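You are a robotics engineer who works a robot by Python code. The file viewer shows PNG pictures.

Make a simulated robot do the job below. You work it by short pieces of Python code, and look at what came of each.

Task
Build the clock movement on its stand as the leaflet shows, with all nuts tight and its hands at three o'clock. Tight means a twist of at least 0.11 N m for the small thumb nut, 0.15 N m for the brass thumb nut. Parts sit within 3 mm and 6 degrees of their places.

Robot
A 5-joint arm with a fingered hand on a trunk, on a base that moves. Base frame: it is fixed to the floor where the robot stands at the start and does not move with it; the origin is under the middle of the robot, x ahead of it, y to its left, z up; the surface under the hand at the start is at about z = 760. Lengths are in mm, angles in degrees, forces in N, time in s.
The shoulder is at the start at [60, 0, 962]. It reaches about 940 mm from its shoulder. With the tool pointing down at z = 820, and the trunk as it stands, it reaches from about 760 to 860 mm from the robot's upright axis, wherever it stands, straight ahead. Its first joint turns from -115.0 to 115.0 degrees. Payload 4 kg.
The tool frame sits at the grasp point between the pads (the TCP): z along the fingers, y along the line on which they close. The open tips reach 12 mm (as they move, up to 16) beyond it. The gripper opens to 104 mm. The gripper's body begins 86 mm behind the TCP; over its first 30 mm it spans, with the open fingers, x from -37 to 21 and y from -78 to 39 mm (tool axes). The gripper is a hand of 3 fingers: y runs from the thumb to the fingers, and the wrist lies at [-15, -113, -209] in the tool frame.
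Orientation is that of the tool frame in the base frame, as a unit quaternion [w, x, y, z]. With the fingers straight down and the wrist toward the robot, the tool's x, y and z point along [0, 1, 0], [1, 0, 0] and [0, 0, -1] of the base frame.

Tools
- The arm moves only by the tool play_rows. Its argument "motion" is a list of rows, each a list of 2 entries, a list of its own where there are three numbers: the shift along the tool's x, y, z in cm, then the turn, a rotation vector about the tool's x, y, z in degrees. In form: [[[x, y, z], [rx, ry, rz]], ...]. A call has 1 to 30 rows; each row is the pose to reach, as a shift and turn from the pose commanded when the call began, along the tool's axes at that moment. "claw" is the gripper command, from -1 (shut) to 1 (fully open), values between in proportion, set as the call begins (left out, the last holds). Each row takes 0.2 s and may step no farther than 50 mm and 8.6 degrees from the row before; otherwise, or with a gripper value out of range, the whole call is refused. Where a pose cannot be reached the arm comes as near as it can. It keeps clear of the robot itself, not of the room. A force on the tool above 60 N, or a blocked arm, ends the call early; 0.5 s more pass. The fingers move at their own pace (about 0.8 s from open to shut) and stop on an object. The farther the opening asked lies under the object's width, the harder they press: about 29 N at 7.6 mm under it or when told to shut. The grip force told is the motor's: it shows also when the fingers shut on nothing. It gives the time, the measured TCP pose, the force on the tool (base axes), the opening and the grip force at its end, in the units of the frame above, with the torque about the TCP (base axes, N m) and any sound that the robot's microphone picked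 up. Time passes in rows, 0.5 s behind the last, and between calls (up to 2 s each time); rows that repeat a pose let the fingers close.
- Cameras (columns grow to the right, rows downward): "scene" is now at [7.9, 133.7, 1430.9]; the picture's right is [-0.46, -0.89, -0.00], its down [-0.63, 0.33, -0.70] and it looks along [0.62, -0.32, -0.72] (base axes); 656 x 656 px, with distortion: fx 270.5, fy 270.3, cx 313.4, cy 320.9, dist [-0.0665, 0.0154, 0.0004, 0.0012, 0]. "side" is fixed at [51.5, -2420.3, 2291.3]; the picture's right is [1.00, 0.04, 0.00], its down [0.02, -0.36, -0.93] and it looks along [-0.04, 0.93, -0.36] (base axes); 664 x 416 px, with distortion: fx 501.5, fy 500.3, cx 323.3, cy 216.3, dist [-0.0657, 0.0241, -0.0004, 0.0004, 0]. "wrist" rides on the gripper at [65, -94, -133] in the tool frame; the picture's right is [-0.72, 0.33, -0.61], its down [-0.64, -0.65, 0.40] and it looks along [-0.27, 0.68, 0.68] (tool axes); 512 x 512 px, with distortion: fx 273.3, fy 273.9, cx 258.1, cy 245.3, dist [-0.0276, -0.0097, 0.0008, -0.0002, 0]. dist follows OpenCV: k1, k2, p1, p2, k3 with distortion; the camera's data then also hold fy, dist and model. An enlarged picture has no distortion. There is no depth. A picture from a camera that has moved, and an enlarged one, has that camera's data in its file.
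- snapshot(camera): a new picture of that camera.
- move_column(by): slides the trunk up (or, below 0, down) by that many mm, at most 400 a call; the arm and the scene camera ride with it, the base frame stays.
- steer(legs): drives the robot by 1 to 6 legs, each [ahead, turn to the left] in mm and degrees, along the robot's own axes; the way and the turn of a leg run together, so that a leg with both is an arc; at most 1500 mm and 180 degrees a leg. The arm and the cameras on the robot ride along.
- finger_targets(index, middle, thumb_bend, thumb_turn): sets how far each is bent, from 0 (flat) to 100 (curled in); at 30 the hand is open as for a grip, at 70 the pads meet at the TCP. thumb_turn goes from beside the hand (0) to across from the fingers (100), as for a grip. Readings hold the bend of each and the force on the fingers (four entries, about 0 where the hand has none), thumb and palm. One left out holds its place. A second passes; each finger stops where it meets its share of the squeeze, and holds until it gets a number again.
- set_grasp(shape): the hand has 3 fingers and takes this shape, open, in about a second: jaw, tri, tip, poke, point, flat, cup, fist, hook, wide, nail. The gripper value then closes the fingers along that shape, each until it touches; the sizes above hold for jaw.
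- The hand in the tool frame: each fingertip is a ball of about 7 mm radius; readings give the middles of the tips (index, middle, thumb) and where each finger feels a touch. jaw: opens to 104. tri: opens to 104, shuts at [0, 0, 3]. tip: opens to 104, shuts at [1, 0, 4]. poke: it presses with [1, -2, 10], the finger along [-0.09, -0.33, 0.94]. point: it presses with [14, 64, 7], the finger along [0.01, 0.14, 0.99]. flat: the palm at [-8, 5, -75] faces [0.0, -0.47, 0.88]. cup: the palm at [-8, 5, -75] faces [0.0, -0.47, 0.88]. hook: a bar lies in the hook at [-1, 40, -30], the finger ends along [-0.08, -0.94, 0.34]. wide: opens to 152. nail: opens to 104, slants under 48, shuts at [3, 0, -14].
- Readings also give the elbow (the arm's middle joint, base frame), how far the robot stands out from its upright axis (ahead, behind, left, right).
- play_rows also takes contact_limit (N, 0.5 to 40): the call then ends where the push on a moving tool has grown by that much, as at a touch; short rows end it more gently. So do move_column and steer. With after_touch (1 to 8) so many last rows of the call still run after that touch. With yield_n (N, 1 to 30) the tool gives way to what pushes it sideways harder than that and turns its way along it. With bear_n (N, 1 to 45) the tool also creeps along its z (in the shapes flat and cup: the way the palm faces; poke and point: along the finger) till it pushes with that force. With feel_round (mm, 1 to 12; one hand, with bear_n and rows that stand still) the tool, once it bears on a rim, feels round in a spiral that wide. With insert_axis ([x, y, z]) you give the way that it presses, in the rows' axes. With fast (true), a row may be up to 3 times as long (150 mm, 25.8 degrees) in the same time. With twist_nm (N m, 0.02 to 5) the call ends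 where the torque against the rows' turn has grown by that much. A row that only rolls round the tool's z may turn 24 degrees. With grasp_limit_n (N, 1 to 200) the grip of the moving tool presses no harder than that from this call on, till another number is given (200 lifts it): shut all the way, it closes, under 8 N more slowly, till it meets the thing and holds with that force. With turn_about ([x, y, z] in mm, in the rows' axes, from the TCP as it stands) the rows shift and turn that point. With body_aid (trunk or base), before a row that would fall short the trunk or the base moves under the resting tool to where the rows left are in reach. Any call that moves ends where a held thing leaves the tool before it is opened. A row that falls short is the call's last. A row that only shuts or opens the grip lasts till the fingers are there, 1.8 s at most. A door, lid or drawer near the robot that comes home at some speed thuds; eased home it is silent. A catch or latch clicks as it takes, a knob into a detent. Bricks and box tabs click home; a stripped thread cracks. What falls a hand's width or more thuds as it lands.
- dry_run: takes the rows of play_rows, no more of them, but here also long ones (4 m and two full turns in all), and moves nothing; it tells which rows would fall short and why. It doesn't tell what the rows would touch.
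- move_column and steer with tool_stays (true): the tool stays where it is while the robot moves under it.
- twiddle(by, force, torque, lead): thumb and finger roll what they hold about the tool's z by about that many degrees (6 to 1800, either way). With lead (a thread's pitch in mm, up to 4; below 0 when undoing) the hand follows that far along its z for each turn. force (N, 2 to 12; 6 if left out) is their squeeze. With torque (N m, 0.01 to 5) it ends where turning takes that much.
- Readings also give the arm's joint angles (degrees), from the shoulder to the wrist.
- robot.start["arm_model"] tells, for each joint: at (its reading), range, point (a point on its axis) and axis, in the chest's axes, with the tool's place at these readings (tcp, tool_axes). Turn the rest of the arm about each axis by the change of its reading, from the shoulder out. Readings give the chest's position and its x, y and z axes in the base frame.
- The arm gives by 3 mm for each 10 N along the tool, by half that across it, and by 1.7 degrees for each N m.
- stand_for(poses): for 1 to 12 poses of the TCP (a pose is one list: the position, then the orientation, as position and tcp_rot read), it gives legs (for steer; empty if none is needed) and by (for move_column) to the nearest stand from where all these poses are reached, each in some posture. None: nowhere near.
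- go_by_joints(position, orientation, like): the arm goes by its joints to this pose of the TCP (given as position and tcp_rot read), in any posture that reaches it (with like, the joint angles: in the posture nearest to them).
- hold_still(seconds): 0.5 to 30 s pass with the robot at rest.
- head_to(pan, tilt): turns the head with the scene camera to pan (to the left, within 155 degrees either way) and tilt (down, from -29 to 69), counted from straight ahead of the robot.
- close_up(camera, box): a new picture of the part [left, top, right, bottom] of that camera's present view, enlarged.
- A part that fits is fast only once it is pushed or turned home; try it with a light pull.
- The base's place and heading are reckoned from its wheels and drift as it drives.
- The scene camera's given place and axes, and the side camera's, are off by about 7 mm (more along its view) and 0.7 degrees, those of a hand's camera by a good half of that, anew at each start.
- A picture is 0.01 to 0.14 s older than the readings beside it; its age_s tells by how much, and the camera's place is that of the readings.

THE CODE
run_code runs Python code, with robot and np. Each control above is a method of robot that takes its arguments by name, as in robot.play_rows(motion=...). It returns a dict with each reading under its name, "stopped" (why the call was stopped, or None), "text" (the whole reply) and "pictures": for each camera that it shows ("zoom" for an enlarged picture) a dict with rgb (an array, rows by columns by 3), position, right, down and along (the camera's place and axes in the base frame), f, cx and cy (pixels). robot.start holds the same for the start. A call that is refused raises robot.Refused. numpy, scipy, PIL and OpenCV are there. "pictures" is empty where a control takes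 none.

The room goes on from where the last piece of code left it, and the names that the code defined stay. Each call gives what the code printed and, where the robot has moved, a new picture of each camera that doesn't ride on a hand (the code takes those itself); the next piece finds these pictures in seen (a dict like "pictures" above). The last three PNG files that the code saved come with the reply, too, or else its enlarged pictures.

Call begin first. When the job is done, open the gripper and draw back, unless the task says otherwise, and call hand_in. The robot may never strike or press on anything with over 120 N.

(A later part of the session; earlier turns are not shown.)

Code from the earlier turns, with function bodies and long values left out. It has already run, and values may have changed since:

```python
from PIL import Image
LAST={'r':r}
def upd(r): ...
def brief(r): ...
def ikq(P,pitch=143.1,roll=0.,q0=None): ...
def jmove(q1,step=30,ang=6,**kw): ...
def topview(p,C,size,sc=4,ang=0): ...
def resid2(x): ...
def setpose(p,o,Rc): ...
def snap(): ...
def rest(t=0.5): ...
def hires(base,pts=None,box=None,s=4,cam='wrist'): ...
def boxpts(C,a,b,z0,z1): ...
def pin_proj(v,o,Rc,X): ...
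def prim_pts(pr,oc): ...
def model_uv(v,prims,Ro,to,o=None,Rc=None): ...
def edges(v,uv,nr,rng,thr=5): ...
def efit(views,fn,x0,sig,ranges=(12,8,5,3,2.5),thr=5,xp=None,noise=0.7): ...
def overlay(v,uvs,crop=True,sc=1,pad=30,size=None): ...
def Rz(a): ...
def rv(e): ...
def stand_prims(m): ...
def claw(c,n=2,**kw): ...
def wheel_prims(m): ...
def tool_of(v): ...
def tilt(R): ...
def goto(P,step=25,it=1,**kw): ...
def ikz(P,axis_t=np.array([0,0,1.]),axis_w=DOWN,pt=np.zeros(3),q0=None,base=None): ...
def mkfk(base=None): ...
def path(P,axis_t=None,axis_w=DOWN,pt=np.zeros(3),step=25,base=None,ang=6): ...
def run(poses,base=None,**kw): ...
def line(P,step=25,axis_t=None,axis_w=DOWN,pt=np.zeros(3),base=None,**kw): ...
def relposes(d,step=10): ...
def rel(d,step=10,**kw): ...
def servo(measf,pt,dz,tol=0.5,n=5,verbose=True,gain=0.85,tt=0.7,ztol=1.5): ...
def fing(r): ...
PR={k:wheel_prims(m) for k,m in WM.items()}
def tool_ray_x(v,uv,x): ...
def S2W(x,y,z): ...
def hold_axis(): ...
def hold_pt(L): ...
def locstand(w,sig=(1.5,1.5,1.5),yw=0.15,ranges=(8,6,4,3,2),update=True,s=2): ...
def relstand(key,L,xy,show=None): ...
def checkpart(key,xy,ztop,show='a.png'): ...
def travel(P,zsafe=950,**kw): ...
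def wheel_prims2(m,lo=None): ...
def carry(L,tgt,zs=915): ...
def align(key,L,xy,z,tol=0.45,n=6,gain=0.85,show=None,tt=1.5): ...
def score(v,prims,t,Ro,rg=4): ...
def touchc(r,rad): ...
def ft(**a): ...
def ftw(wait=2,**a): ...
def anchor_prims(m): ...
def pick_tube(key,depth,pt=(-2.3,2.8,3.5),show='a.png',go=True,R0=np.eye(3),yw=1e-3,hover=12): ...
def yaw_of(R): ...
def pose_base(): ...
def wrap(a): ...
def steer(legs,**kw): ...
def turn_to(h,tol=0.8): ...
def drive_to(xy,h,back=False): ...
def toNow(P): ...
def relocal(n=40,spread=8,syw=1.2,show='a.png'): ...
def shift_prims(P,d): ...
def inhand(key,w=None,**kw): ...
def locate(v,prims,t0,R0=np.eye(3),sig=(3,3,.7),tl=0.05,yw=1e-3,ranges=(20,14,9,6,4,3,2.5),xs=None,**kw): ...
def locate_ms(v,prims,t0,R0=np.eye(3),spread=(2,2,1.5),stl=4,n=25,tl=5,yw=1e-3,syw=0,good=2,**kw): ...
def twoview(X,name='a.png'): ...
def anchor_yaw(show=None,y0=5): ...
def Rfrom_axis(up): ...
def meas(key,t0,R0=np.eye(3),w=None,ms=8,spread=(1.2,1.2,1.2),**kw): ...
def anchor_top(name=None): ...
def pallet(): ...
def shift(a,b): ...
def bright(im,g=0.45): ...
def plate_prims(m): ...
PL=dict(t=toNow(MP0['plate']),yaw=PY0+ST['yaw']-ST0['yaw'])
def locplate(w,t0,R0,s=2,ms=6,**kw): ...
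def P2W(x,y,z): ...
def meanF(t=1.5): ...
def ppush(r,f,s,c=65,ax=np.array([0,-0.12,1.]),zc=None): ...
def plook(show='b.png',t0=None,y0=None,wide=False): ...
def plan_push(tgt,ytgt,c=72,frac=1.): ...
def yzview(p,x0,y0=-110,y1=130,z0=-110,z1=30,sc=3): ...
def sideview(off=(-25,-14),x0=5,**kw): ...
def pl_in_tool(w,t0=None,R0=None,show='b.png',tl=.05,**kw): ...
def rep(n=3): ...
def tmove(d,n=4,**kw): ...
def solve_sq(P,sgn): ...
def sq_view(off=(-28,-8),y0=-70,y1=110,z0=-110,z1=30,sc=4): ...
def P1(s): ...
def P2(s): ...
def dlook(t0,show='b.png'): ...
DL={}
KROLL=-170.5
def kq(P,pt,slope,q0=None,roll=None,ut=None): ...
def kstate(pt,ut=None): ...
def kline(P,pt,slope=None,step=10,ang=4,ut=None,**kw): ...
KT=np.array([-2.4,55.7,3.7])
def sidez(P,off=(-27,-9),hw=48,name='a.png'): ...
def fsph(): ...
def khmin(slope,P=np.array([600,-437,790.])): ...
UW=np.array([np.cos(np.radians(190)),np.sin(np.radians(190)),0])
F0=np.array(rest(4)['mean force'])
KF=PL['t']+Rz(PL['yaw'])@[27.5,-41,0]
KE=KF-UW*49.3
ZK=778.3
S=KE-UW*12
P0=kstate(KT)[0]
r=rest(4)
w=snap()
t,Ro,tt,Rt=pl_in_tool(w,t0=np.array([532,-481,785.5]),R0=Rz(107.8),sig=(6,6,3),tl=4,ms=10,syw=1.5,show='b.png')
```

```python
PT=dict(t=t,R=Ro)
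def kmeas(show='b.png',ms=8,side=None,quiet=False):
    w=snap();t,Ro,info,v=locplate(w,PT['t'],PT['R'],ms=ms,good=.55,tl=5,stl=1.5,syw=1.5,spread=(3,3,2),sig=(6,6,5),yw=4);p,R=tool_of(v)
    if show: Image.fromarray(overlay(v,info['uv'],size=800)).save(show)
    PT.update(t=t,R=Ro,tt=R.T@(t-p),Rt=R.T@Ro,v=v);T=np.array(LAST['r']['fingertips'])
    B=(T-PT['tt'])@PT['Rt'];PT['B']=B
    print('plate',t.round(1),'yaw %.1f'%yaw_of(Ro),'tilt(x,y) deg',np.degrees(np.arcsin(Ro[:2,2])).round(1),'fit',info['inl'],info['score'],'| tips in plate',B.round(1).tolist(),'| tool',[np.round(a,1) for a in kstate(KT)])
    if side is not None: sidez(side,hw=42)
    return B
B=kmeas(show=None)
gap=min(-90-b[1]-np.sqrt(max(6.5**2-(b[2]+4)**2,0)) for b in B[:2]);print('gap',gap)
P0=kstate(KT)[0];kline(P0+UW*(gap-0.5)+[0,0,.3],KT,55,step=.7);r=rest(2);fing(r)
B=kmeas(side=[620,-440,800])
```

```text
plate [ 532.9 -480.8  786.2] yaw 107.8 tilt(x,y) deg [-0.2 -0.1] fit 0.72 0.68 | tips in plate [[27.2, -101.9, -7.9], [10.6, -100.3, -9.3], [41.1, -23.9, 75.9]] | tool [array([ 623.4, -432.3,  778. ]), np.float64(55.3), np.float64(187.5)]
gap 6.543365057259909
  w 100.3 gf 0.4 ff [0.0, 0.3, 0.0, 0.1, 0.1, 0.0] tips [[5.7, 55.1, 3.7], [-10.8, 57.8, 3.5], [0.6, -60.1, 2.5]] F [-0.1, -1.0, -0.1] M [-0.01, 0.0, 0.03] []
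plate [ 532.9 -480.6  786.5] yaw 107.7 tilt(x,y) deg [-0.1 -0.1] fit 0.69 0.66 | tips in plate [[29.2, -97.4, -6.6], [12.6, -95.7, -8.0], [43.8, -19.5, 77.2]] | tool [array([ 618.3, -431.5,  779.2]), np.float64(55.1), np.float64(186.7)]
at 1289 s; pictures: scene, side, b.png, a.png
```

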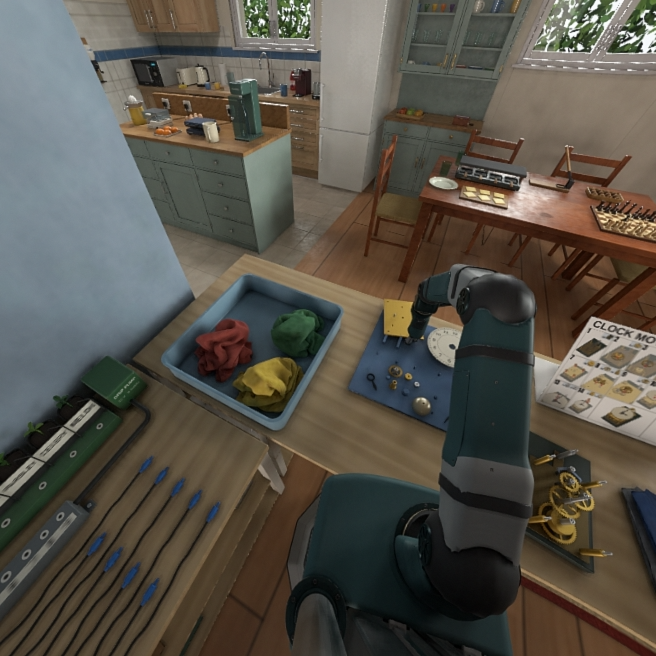

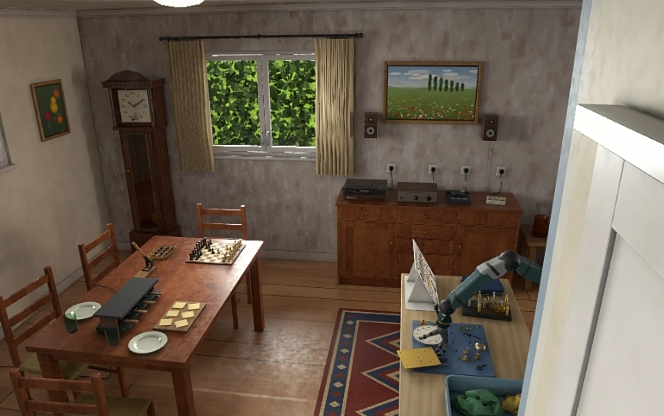

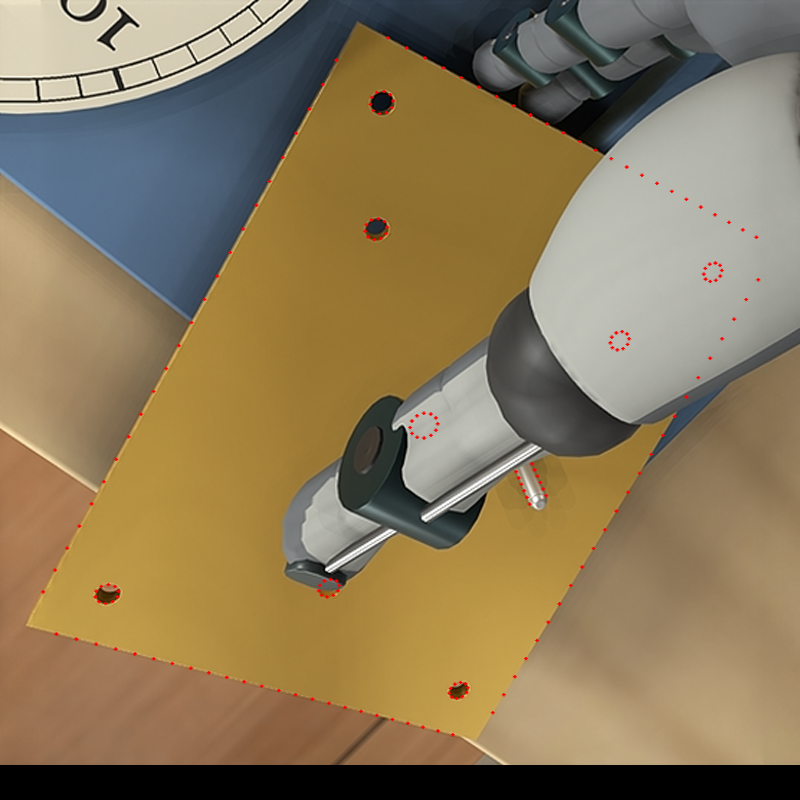

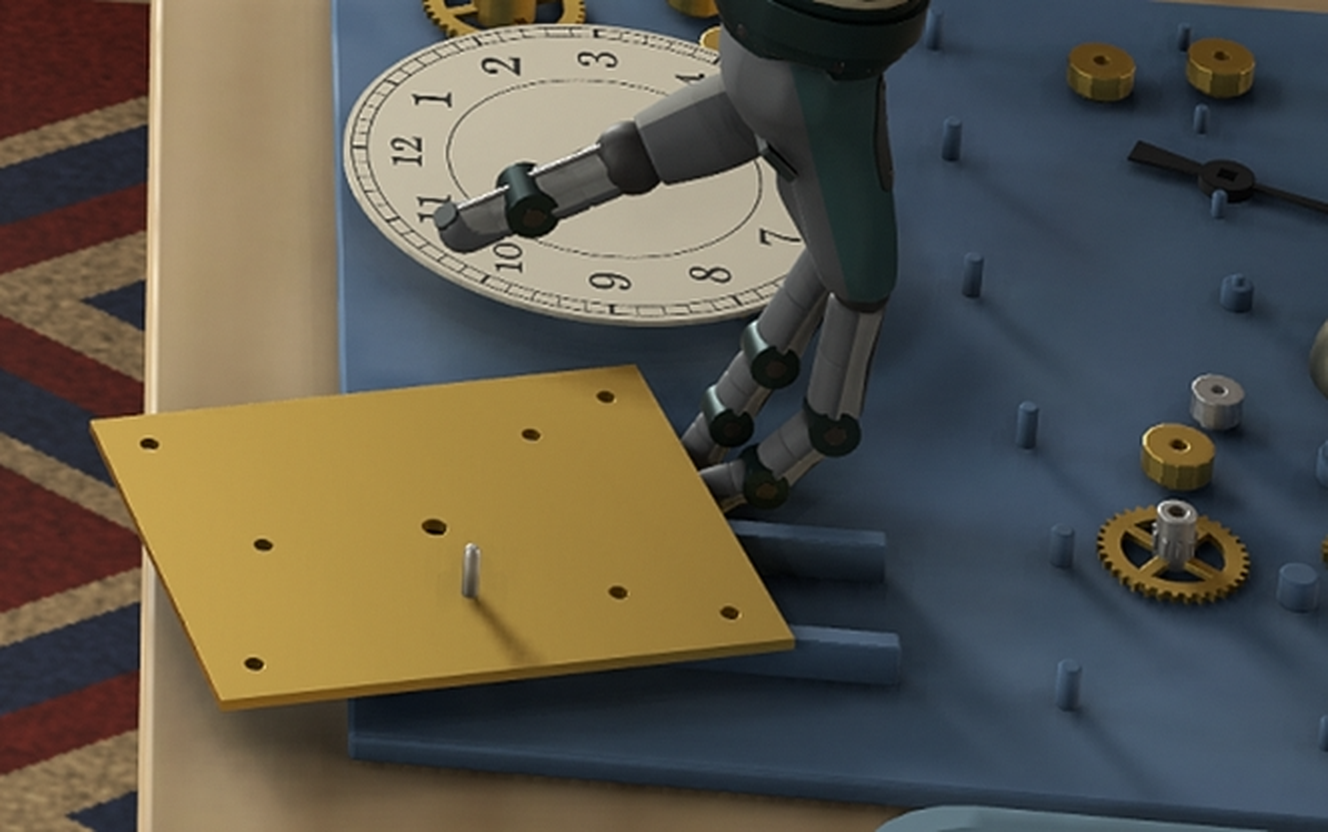

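```python
UW=np.array([np.cos(np.radians(191)),np.sin(np.radians(191)),0])
P0=kstate(KT)[0];kline(P0+UW*1.8+[0,0,-.3],KT,40,ang=1.5);r=rest(2);fing(r)
B=kmeas(side=[620,-440,800])
```

```text
w 100.1 gf 0.1 ff [0.0, 0.0, 0.1, 0.0, 0.1, 0.0] tips [[6.6, 55.5, 4.1], [-11.5, 57.1, 4.0], [0.6, -60.1, 2.5]] F [0.0, 0.7, 0.3] M [0.0, -0.02, 0.02] []
plate [ 528.5 -481.3  786.5] yaw 109.8 tilt(x,y) deg [0.5 0.1] fit 0.54 0.5 | tips in plate [[26.8, -100.3, -7.5], [9.0, -96.6, -7.6], [41.7, -47.0, 94.2]] | tool [array([ 614.2, -431.1,  779.5]), np.float64(39.8), np.float64(188.7)]
at 1294 s; pictures: scene, side, b.png, a.png
```

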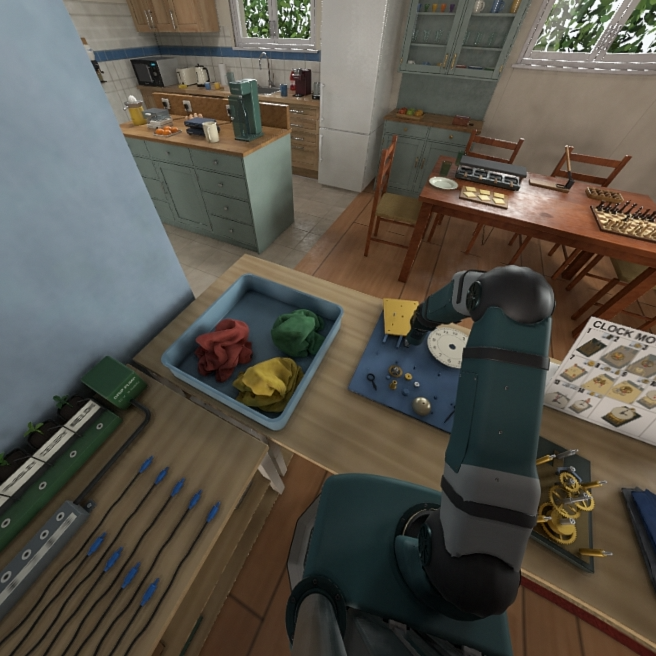

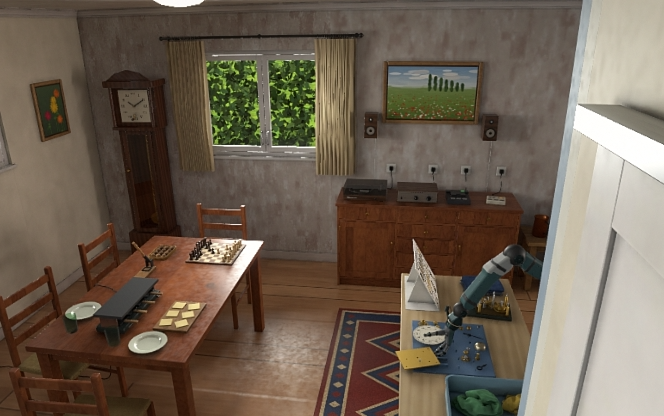

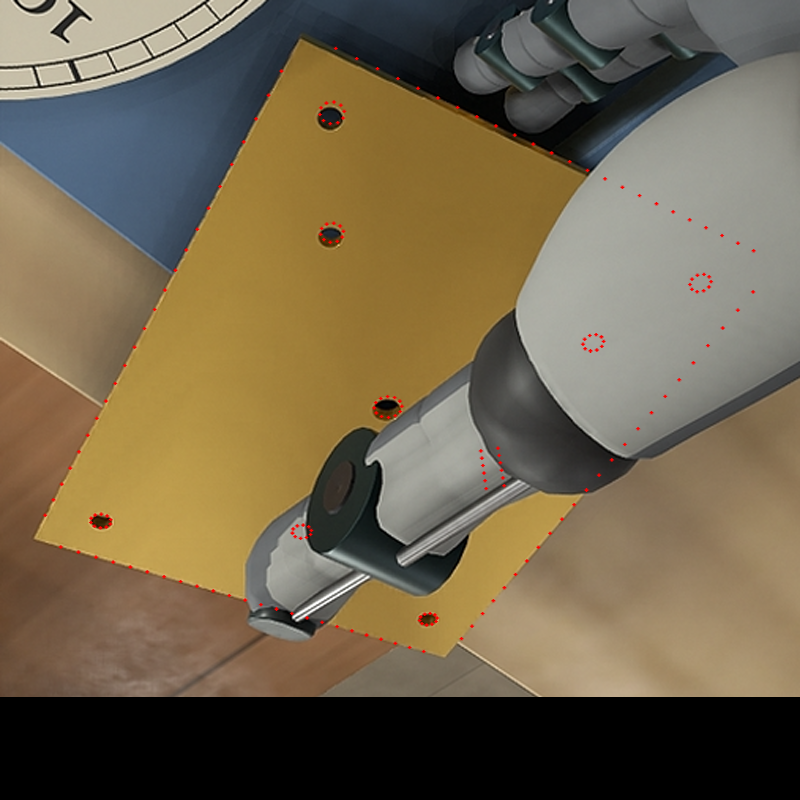

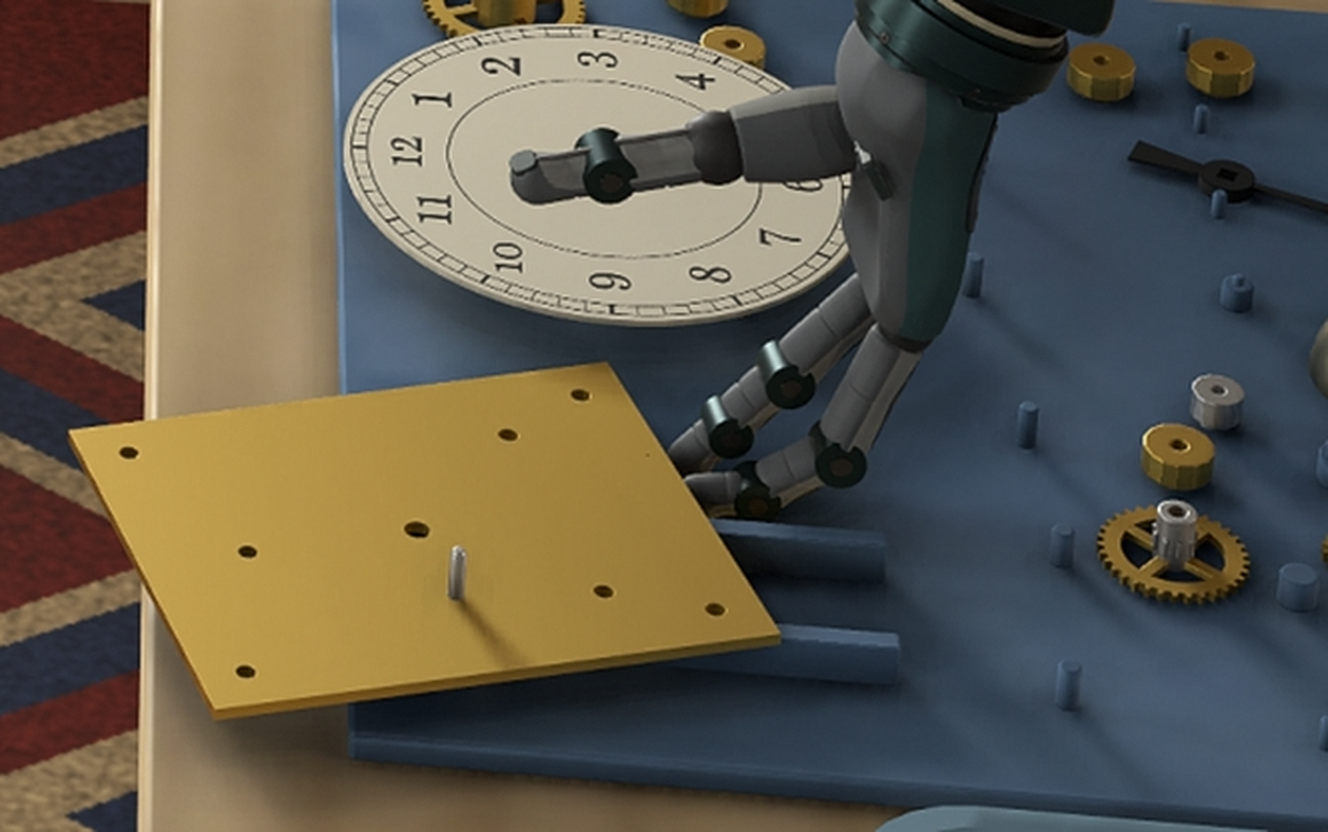

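```python
P0=kstate(KT)[0];s0=kstate(KT)[1]
kline(P0-UW*14+[0,0,3],KT,s0,step=2)
kline(P0-UW*40+[0,0,130],KT,s0,step=20)
jmove(ikq(np.array([660,-420,1000.])))
upd(robot.set_grasp(shape='poke'))
w=plook(t0=np.array([528,-481.3,785.5]),y0=109.8,wide=True)
print(LAST['r']['fingertips'])
st=PL['t']+Rz(PL['yaw'])@[-33.1,0,0];print(st)
```

```text
plate [ 528.51 -483.39  785.84] 109.82638606264847 0.97 0.1 0.94
[[1.1, -0.1, 2.5], [-9.3, -3.2, -47.3], [6.2, -2.8, -40.7]]
[ 539.73 -514.52  785.84]
at 1307 s; pictures: scene, side, b.png
```

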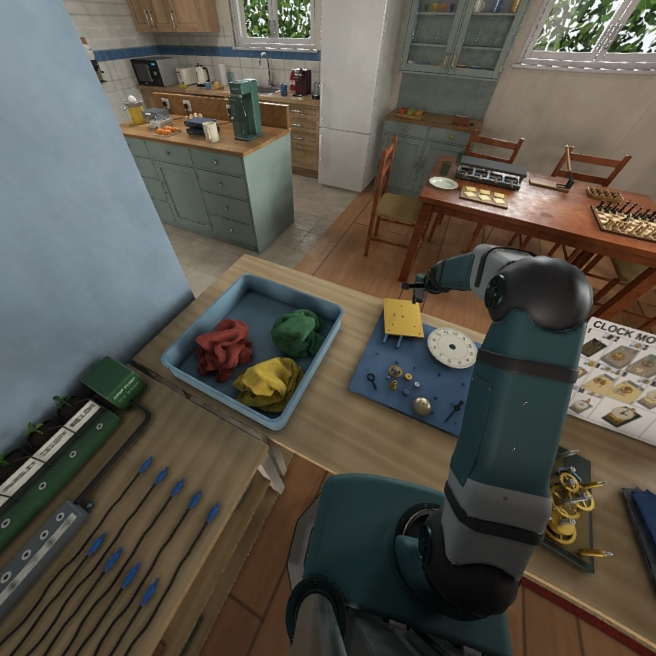

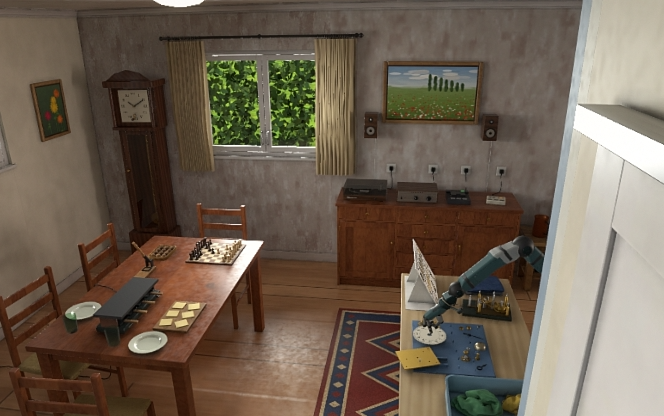

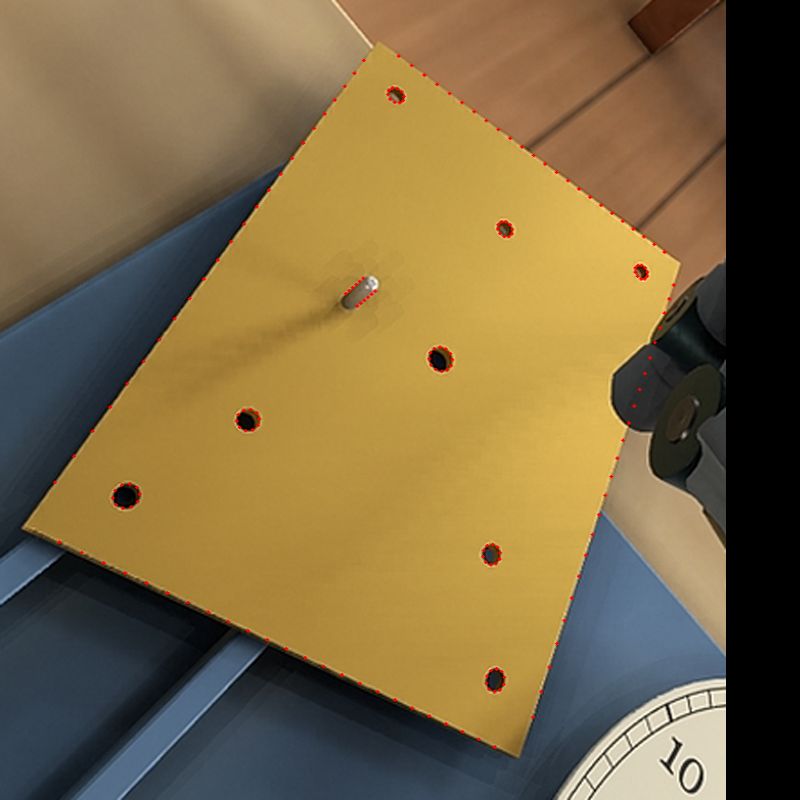

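```python
o=ppush((55,90),(-0.3,-0.95),40,c=62,ax=np.array([0,-0.25,1.]));w=plook(t0=o[0],y0=o[1],wide=True)
line([790,-520,1000]);w=snap();Image.fromarray(w['rgb']).resize((1024,1024),Image.LANCZOS).save('c.png')
im,fnS=topview(w,[720,-600,760],420,sc=3);Image.fromarray(im).save('a.png')
```

```text
t 1314.2 pos [454.2, -444.5, 787.6] F [-3.5, 0.3, -0.1] M [0.01, -0.03, -0.03] w 0.0 gf 0.2 q [ 2.  68.9 66.4 -6.3 -0.4] stop None
pred [ 558.69 -484.9 ] 99.20948921276012
plate [ 553.48 -488.79  784.39] 92.24807271091774 0.92 0.13 0.87
at 1320 s; pictures: scene, side, b.png, c.png, a.png
```

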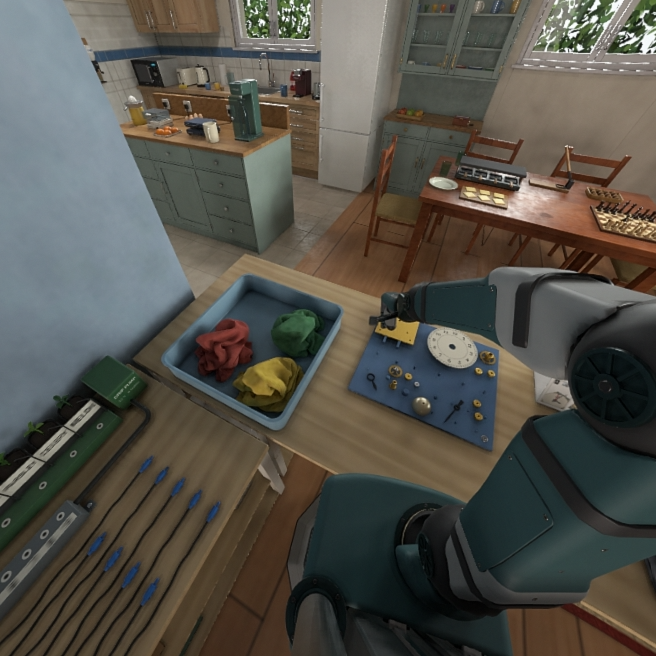

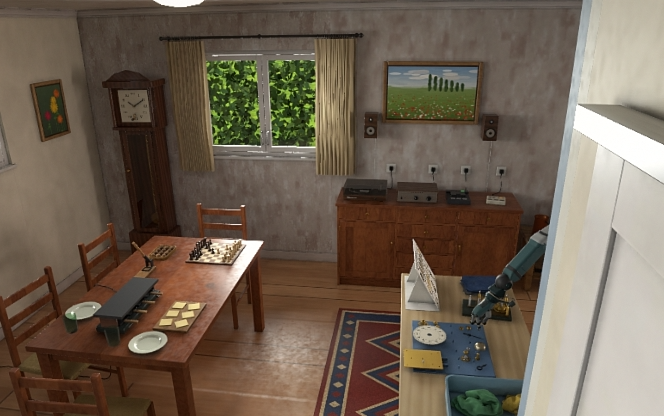

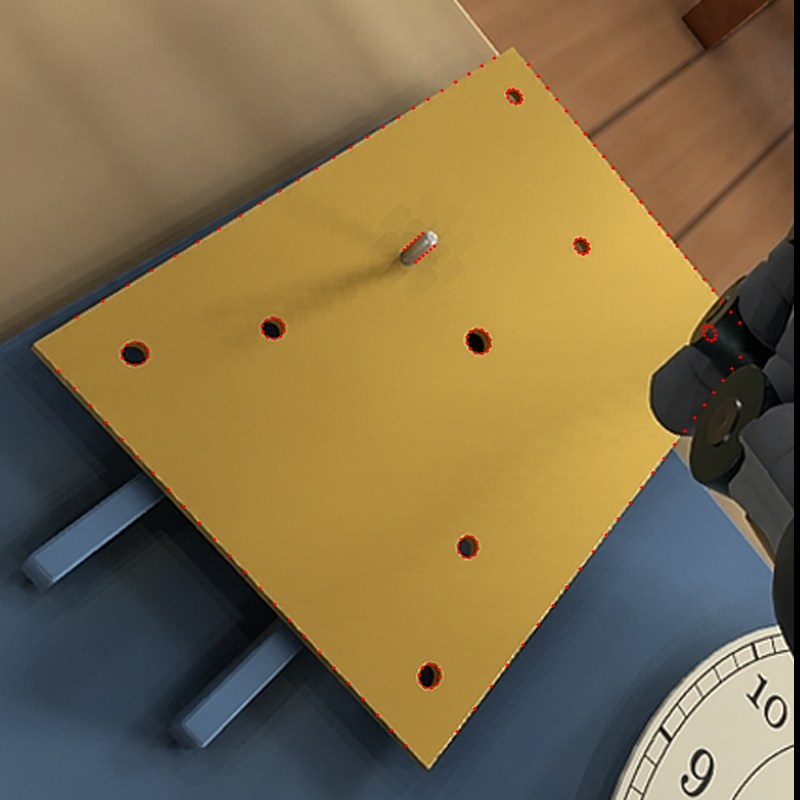

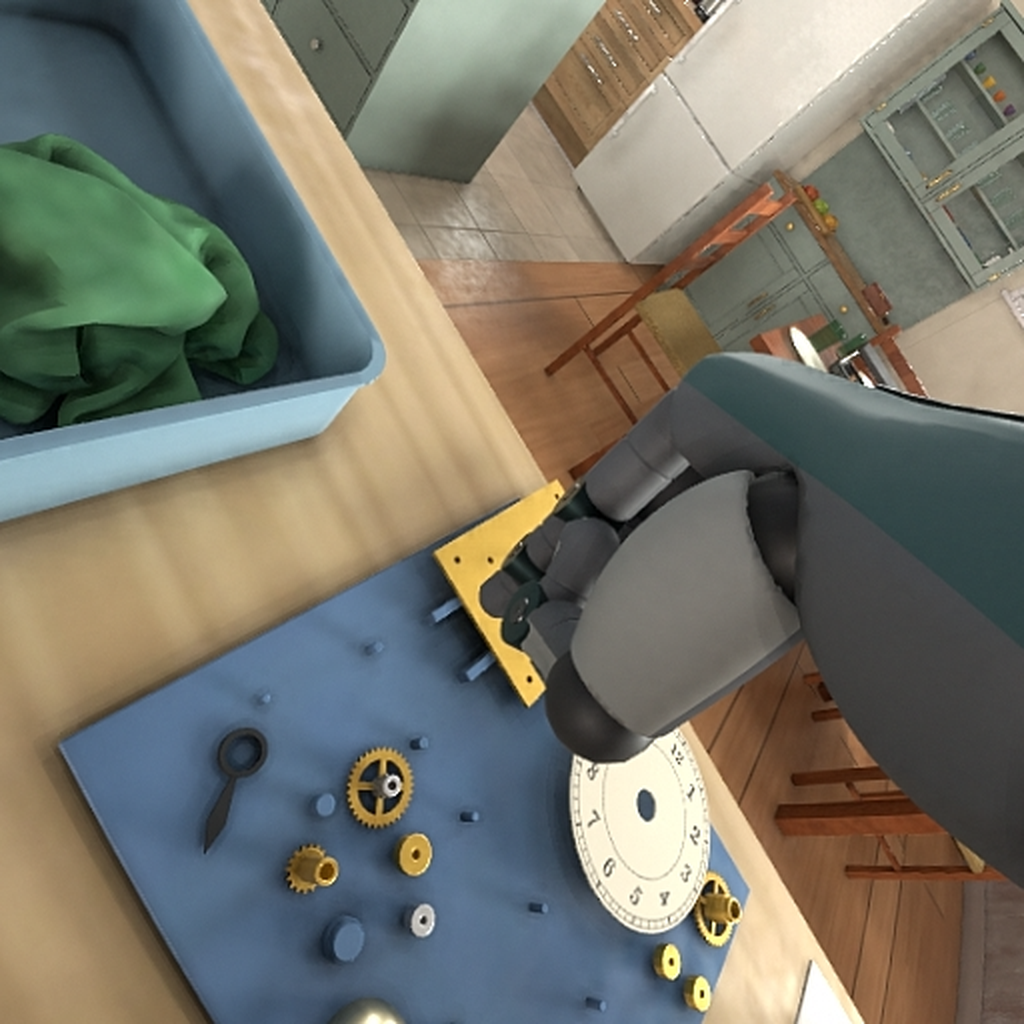

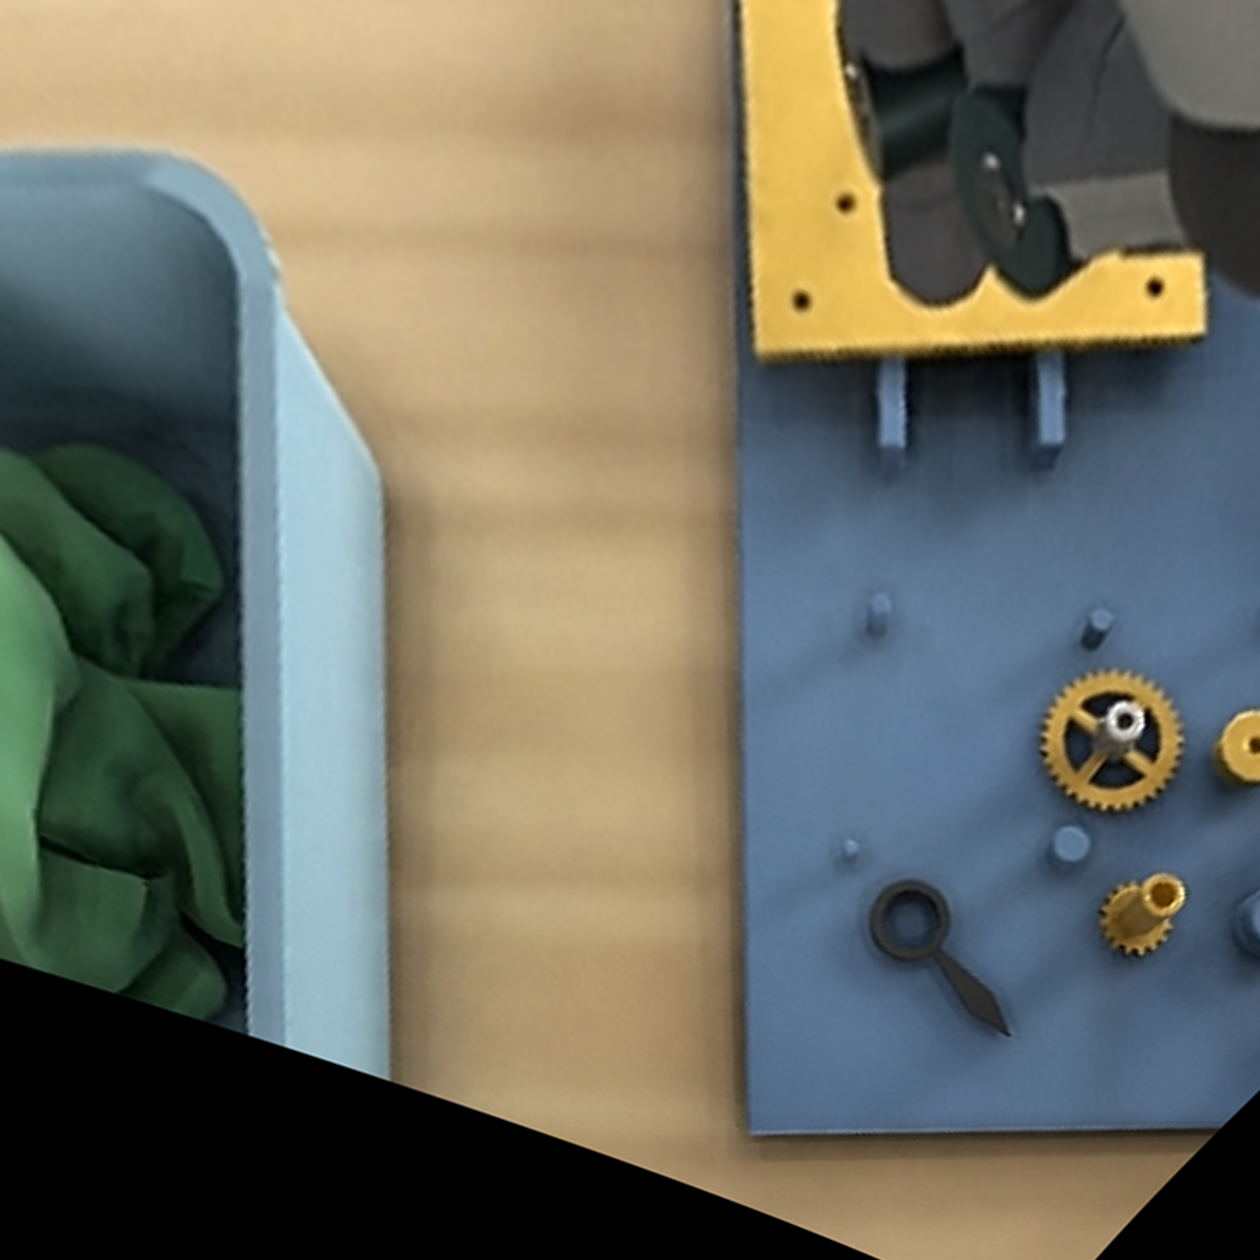

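```python
line([680,-300,1000])
upd(robot.set_grasp(shape='jaw'));claw(1,n=1,grasp_limit_n=200)
upd(robot.finger_targets(index=33,middle=31,thumb_bend=30,thumb_turn=100));r=upd(robot.hold_still(seconds=1));print(r['fingertips'])
q=kq(np.array([700,-278,880.]),KT,15,q0=np.array([10,50,110,-30,KROLL]));jmove(q)
kline([692,-277,830],KT,2,step=15)
print(kstate(KT),khmin(0,np.array([640,-272,790.])),khmin(2,np.array([640,-272,790.])))
def dmeas(t0,R0=np.eye(3),show='b.png',tl=.05,**kw):
    w=snap();v=hires(w,[t0+[a,b,0] for a in(-88,88) for b in(-88,88)],s=2)
    t,Ro,info=locate_ms(v,PR['dial'],t0,R0,n=10,spread=(3,3,1.5),stl=0 if tl<1 else 2,tl=tl,sig=(6,6,4),ranges=(12,8,5,3,2),good=.6);p,R=tool_of(v)
    B=(p+np.array(LAST['r']['fingertips'])@R.T-t)@Ro
    print('dial',t.round(1),'tilt',np.degrees(np.arcsin(Ro[:2,2])).round(1),info['inl'],info['score'],'tips',B.round(1).tolist())
    if show: Image.fromarray(overlay(v,info['uv'],size=800)).save(show)
    return t,Ro,B
t,Ro,B=dmeas(DL['t']);z=sidez([680,-280,810],hw=48)
```

```text
[[6.3, 56.0, 3.7], [-11.0, 58.3, 4.0], [0.3, -60.2, 2.0]]
(array([ 694.12, -276.07,  829.67]), np.float64(2.1336925448497195), np.float64(175.32136321360096)) (np.float64(20.19887880753889), 10) (np.float64(18.73240567719175), 8)
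dial [ 590.3 -288.6  794. ] tilt [-0. -0.] 0.74 0.67 tips [[104.5, 20.3, 33.7], [102.3, 3.0, 34.0], [125.0, 29.5, 147.9]]
at 1334 s; pictures: scene, side, b.png, a.png
```

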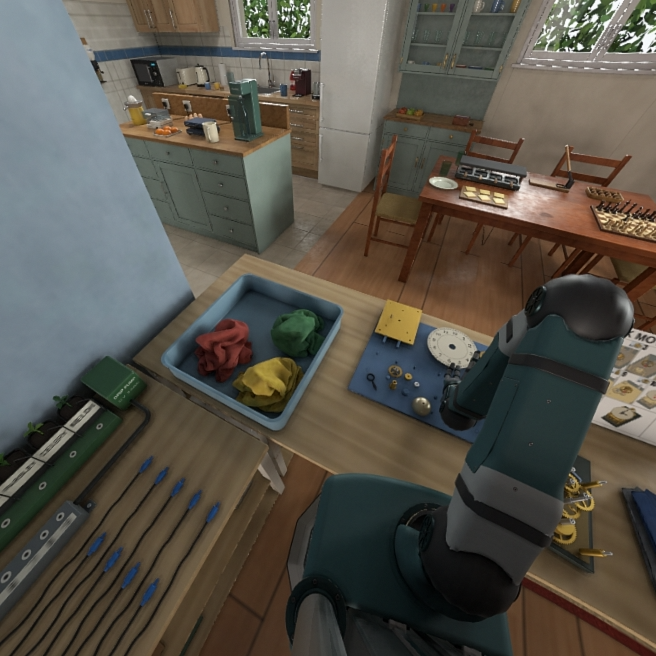

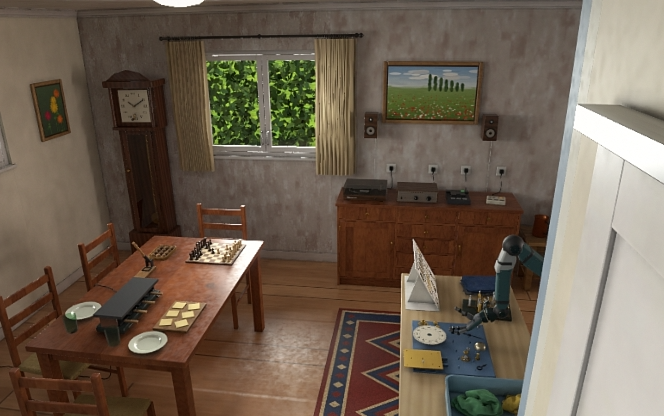

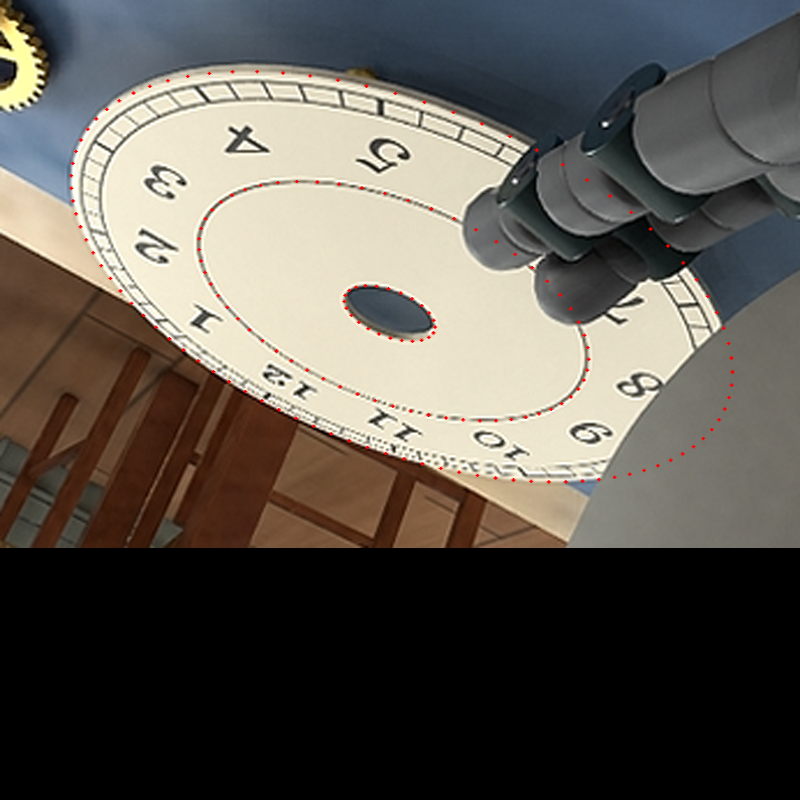

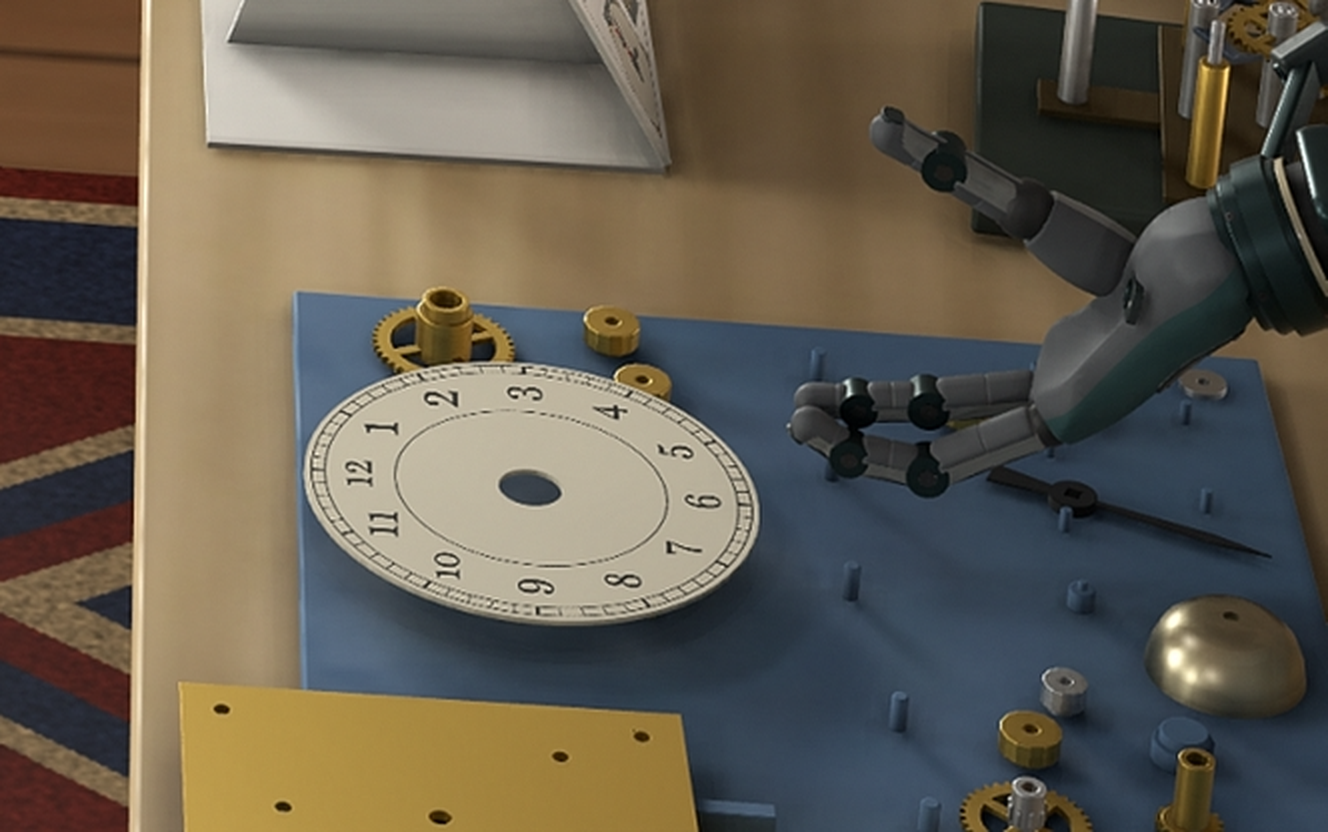

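```python
kline([700,-278,920],KT,15,step=15)
jmove(ikq(np.array([660,-400,1000.])))
upd(robot.set_grasp(shape='poke'))
w=plook(wide=True,show=None)
o=ppush((2,90),(0,-1),44,c=62,ax=np.array([0,-0.25,1.]));w=plook(t0=o[0],y0=o[1],wide=True)
```

```text
plate [ 553.5  -489.15  786.7 ] 92.56615899884471 0.92 0.13 0.88
t 1351.7 pos [502.3, -485.2, 788.2] F [-3.0, -1.2, 0.2] M [0.01, -0.02, -0.02] w 0.0 gf 0.1 q [ -1.8  63.3  78.8 -13.1   0. ] stop None
pred [ 597.38 -487.67] 91.25748853752438
plate [ 601.13 -488.04  785.79] 91.15858865018144 0.91 0.12 0.88
at 1356 s; pictures: scene, side, b.png
```

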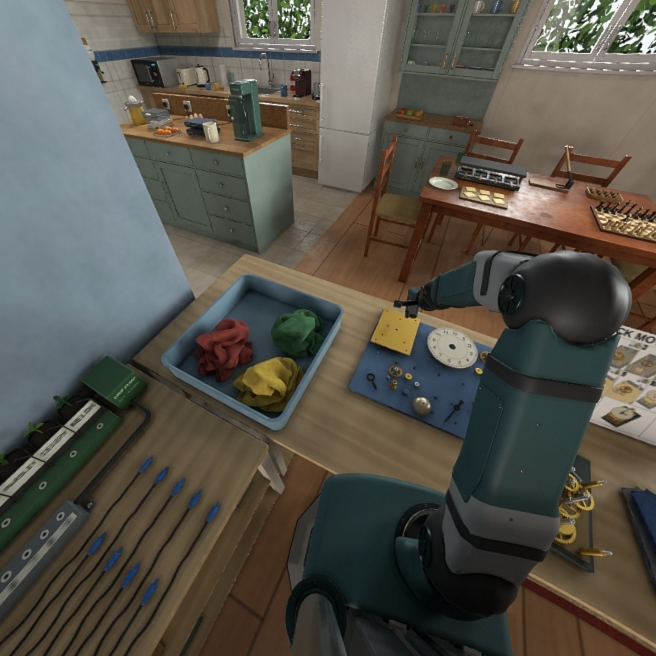

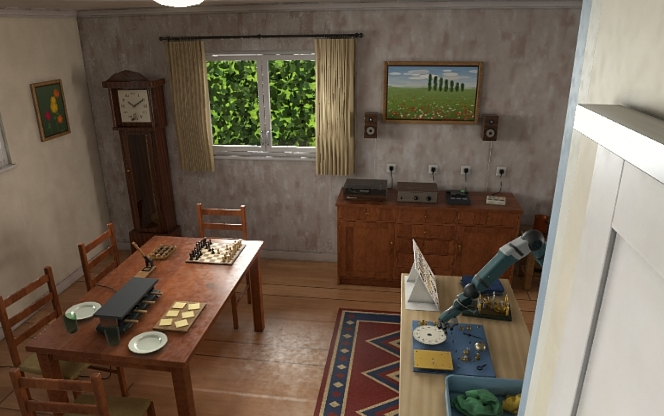

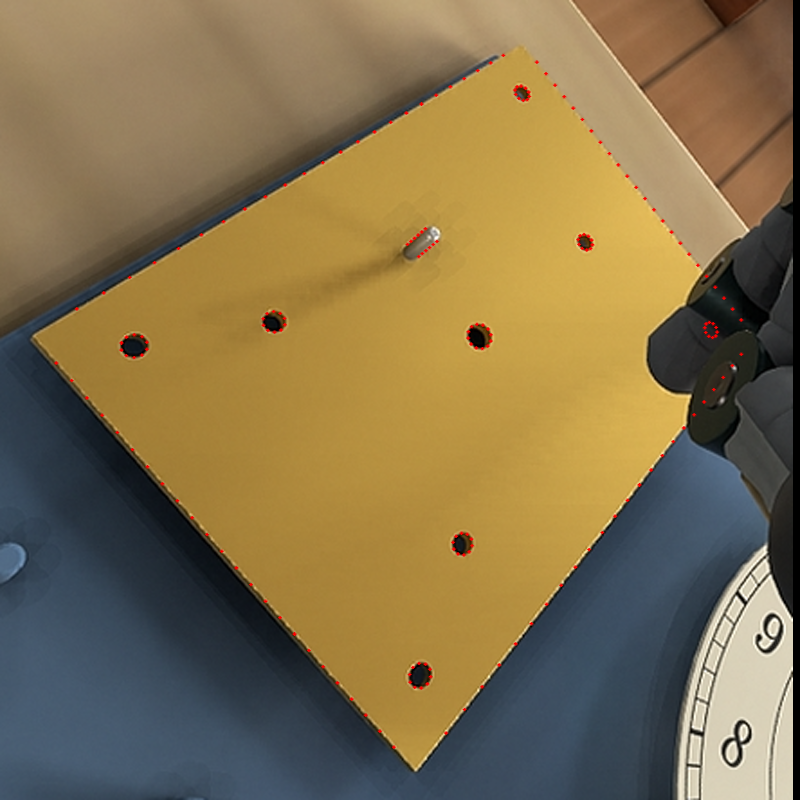

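```python
TIP=np.array([2,1,3.]);AXK=np.array([0,-0.12,1.]);AXK/=np.linalg.norm(AXK)
ex=Rz(PL['yaw'])@[1,0,0];zc=PL['t'][2]-2.5
S=PL['t']+ex*83
line([*S[:2],zc+45],axis_t=AXK,pt=TIP)
line([*S[:2],zc],axis_t=AXK,pt=TIP,step=8,contact_limit=4)
E1=PL['t']+ex*(76.5-24);r=line([*E1[:2],zc],axis_t=AXK,pt=TIP,step=4,contact_limit=10);brief(r)
E2=PL['t']+ex*(76.5-32);r=line([*E2[:2],zc],axis_t=AXK,pt=TIP,step=.7,contact_limit=10);brief(r);print([k for k in r if 'sound' in k],r['text'][-200:])
r=rest(3);fing(r)
w=snap();Image.fromarray(w['rgb']).resize((1024,1024),Image.LANCZOS).save('b.png');z=sidez([600,-520,790],hw=48)
```

```text
t 1361.9 pos [603.5, -431.2, 785.7] F [-0.4, 3.3, 1.2] M [0.0, 0.01, 0.01] w 0.0 gf 0.1 q [  0.7  51.8 101.9 -17.3  -0.2] stop None
t 1365.4 pos [600.3, -443.0, 787.3] F [-0.5, 1.6, 0.8] M [0.0, -0.02, 0.01] w 0.0 gf 0.1 q [ -0.2  52.2 100.7 -16.7   0.5] stop None
[] nds out: [722.0, 286.0, 326.0, 326.0]
chest position: [1264.2, -280.8, 1103.0]
chest axes: [[-0.9771, -0.2129, 0.0003], [0.2129, -0.9771, -0.0015], [0.0006, -0.0014, 1.0]]
head pan, tilt: [15.0, 50.0]
  w 0.0 gf 0.0 ff [2.2, 0.0, 0.1, 0.0, 0.0, 0.0] tips [[2.3, 3.1, 4.2], [-8.1, -4.0, -46.5], [6.0, -3.1, -40.6]] F [0.5, 1.6, 0.1] M [0.0, 0.0, -0.01] [('touch', [[8.3, 4.7, -2.6], None, None])]
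at 1368 s; pictures: scene, side, b.png, a.png
```

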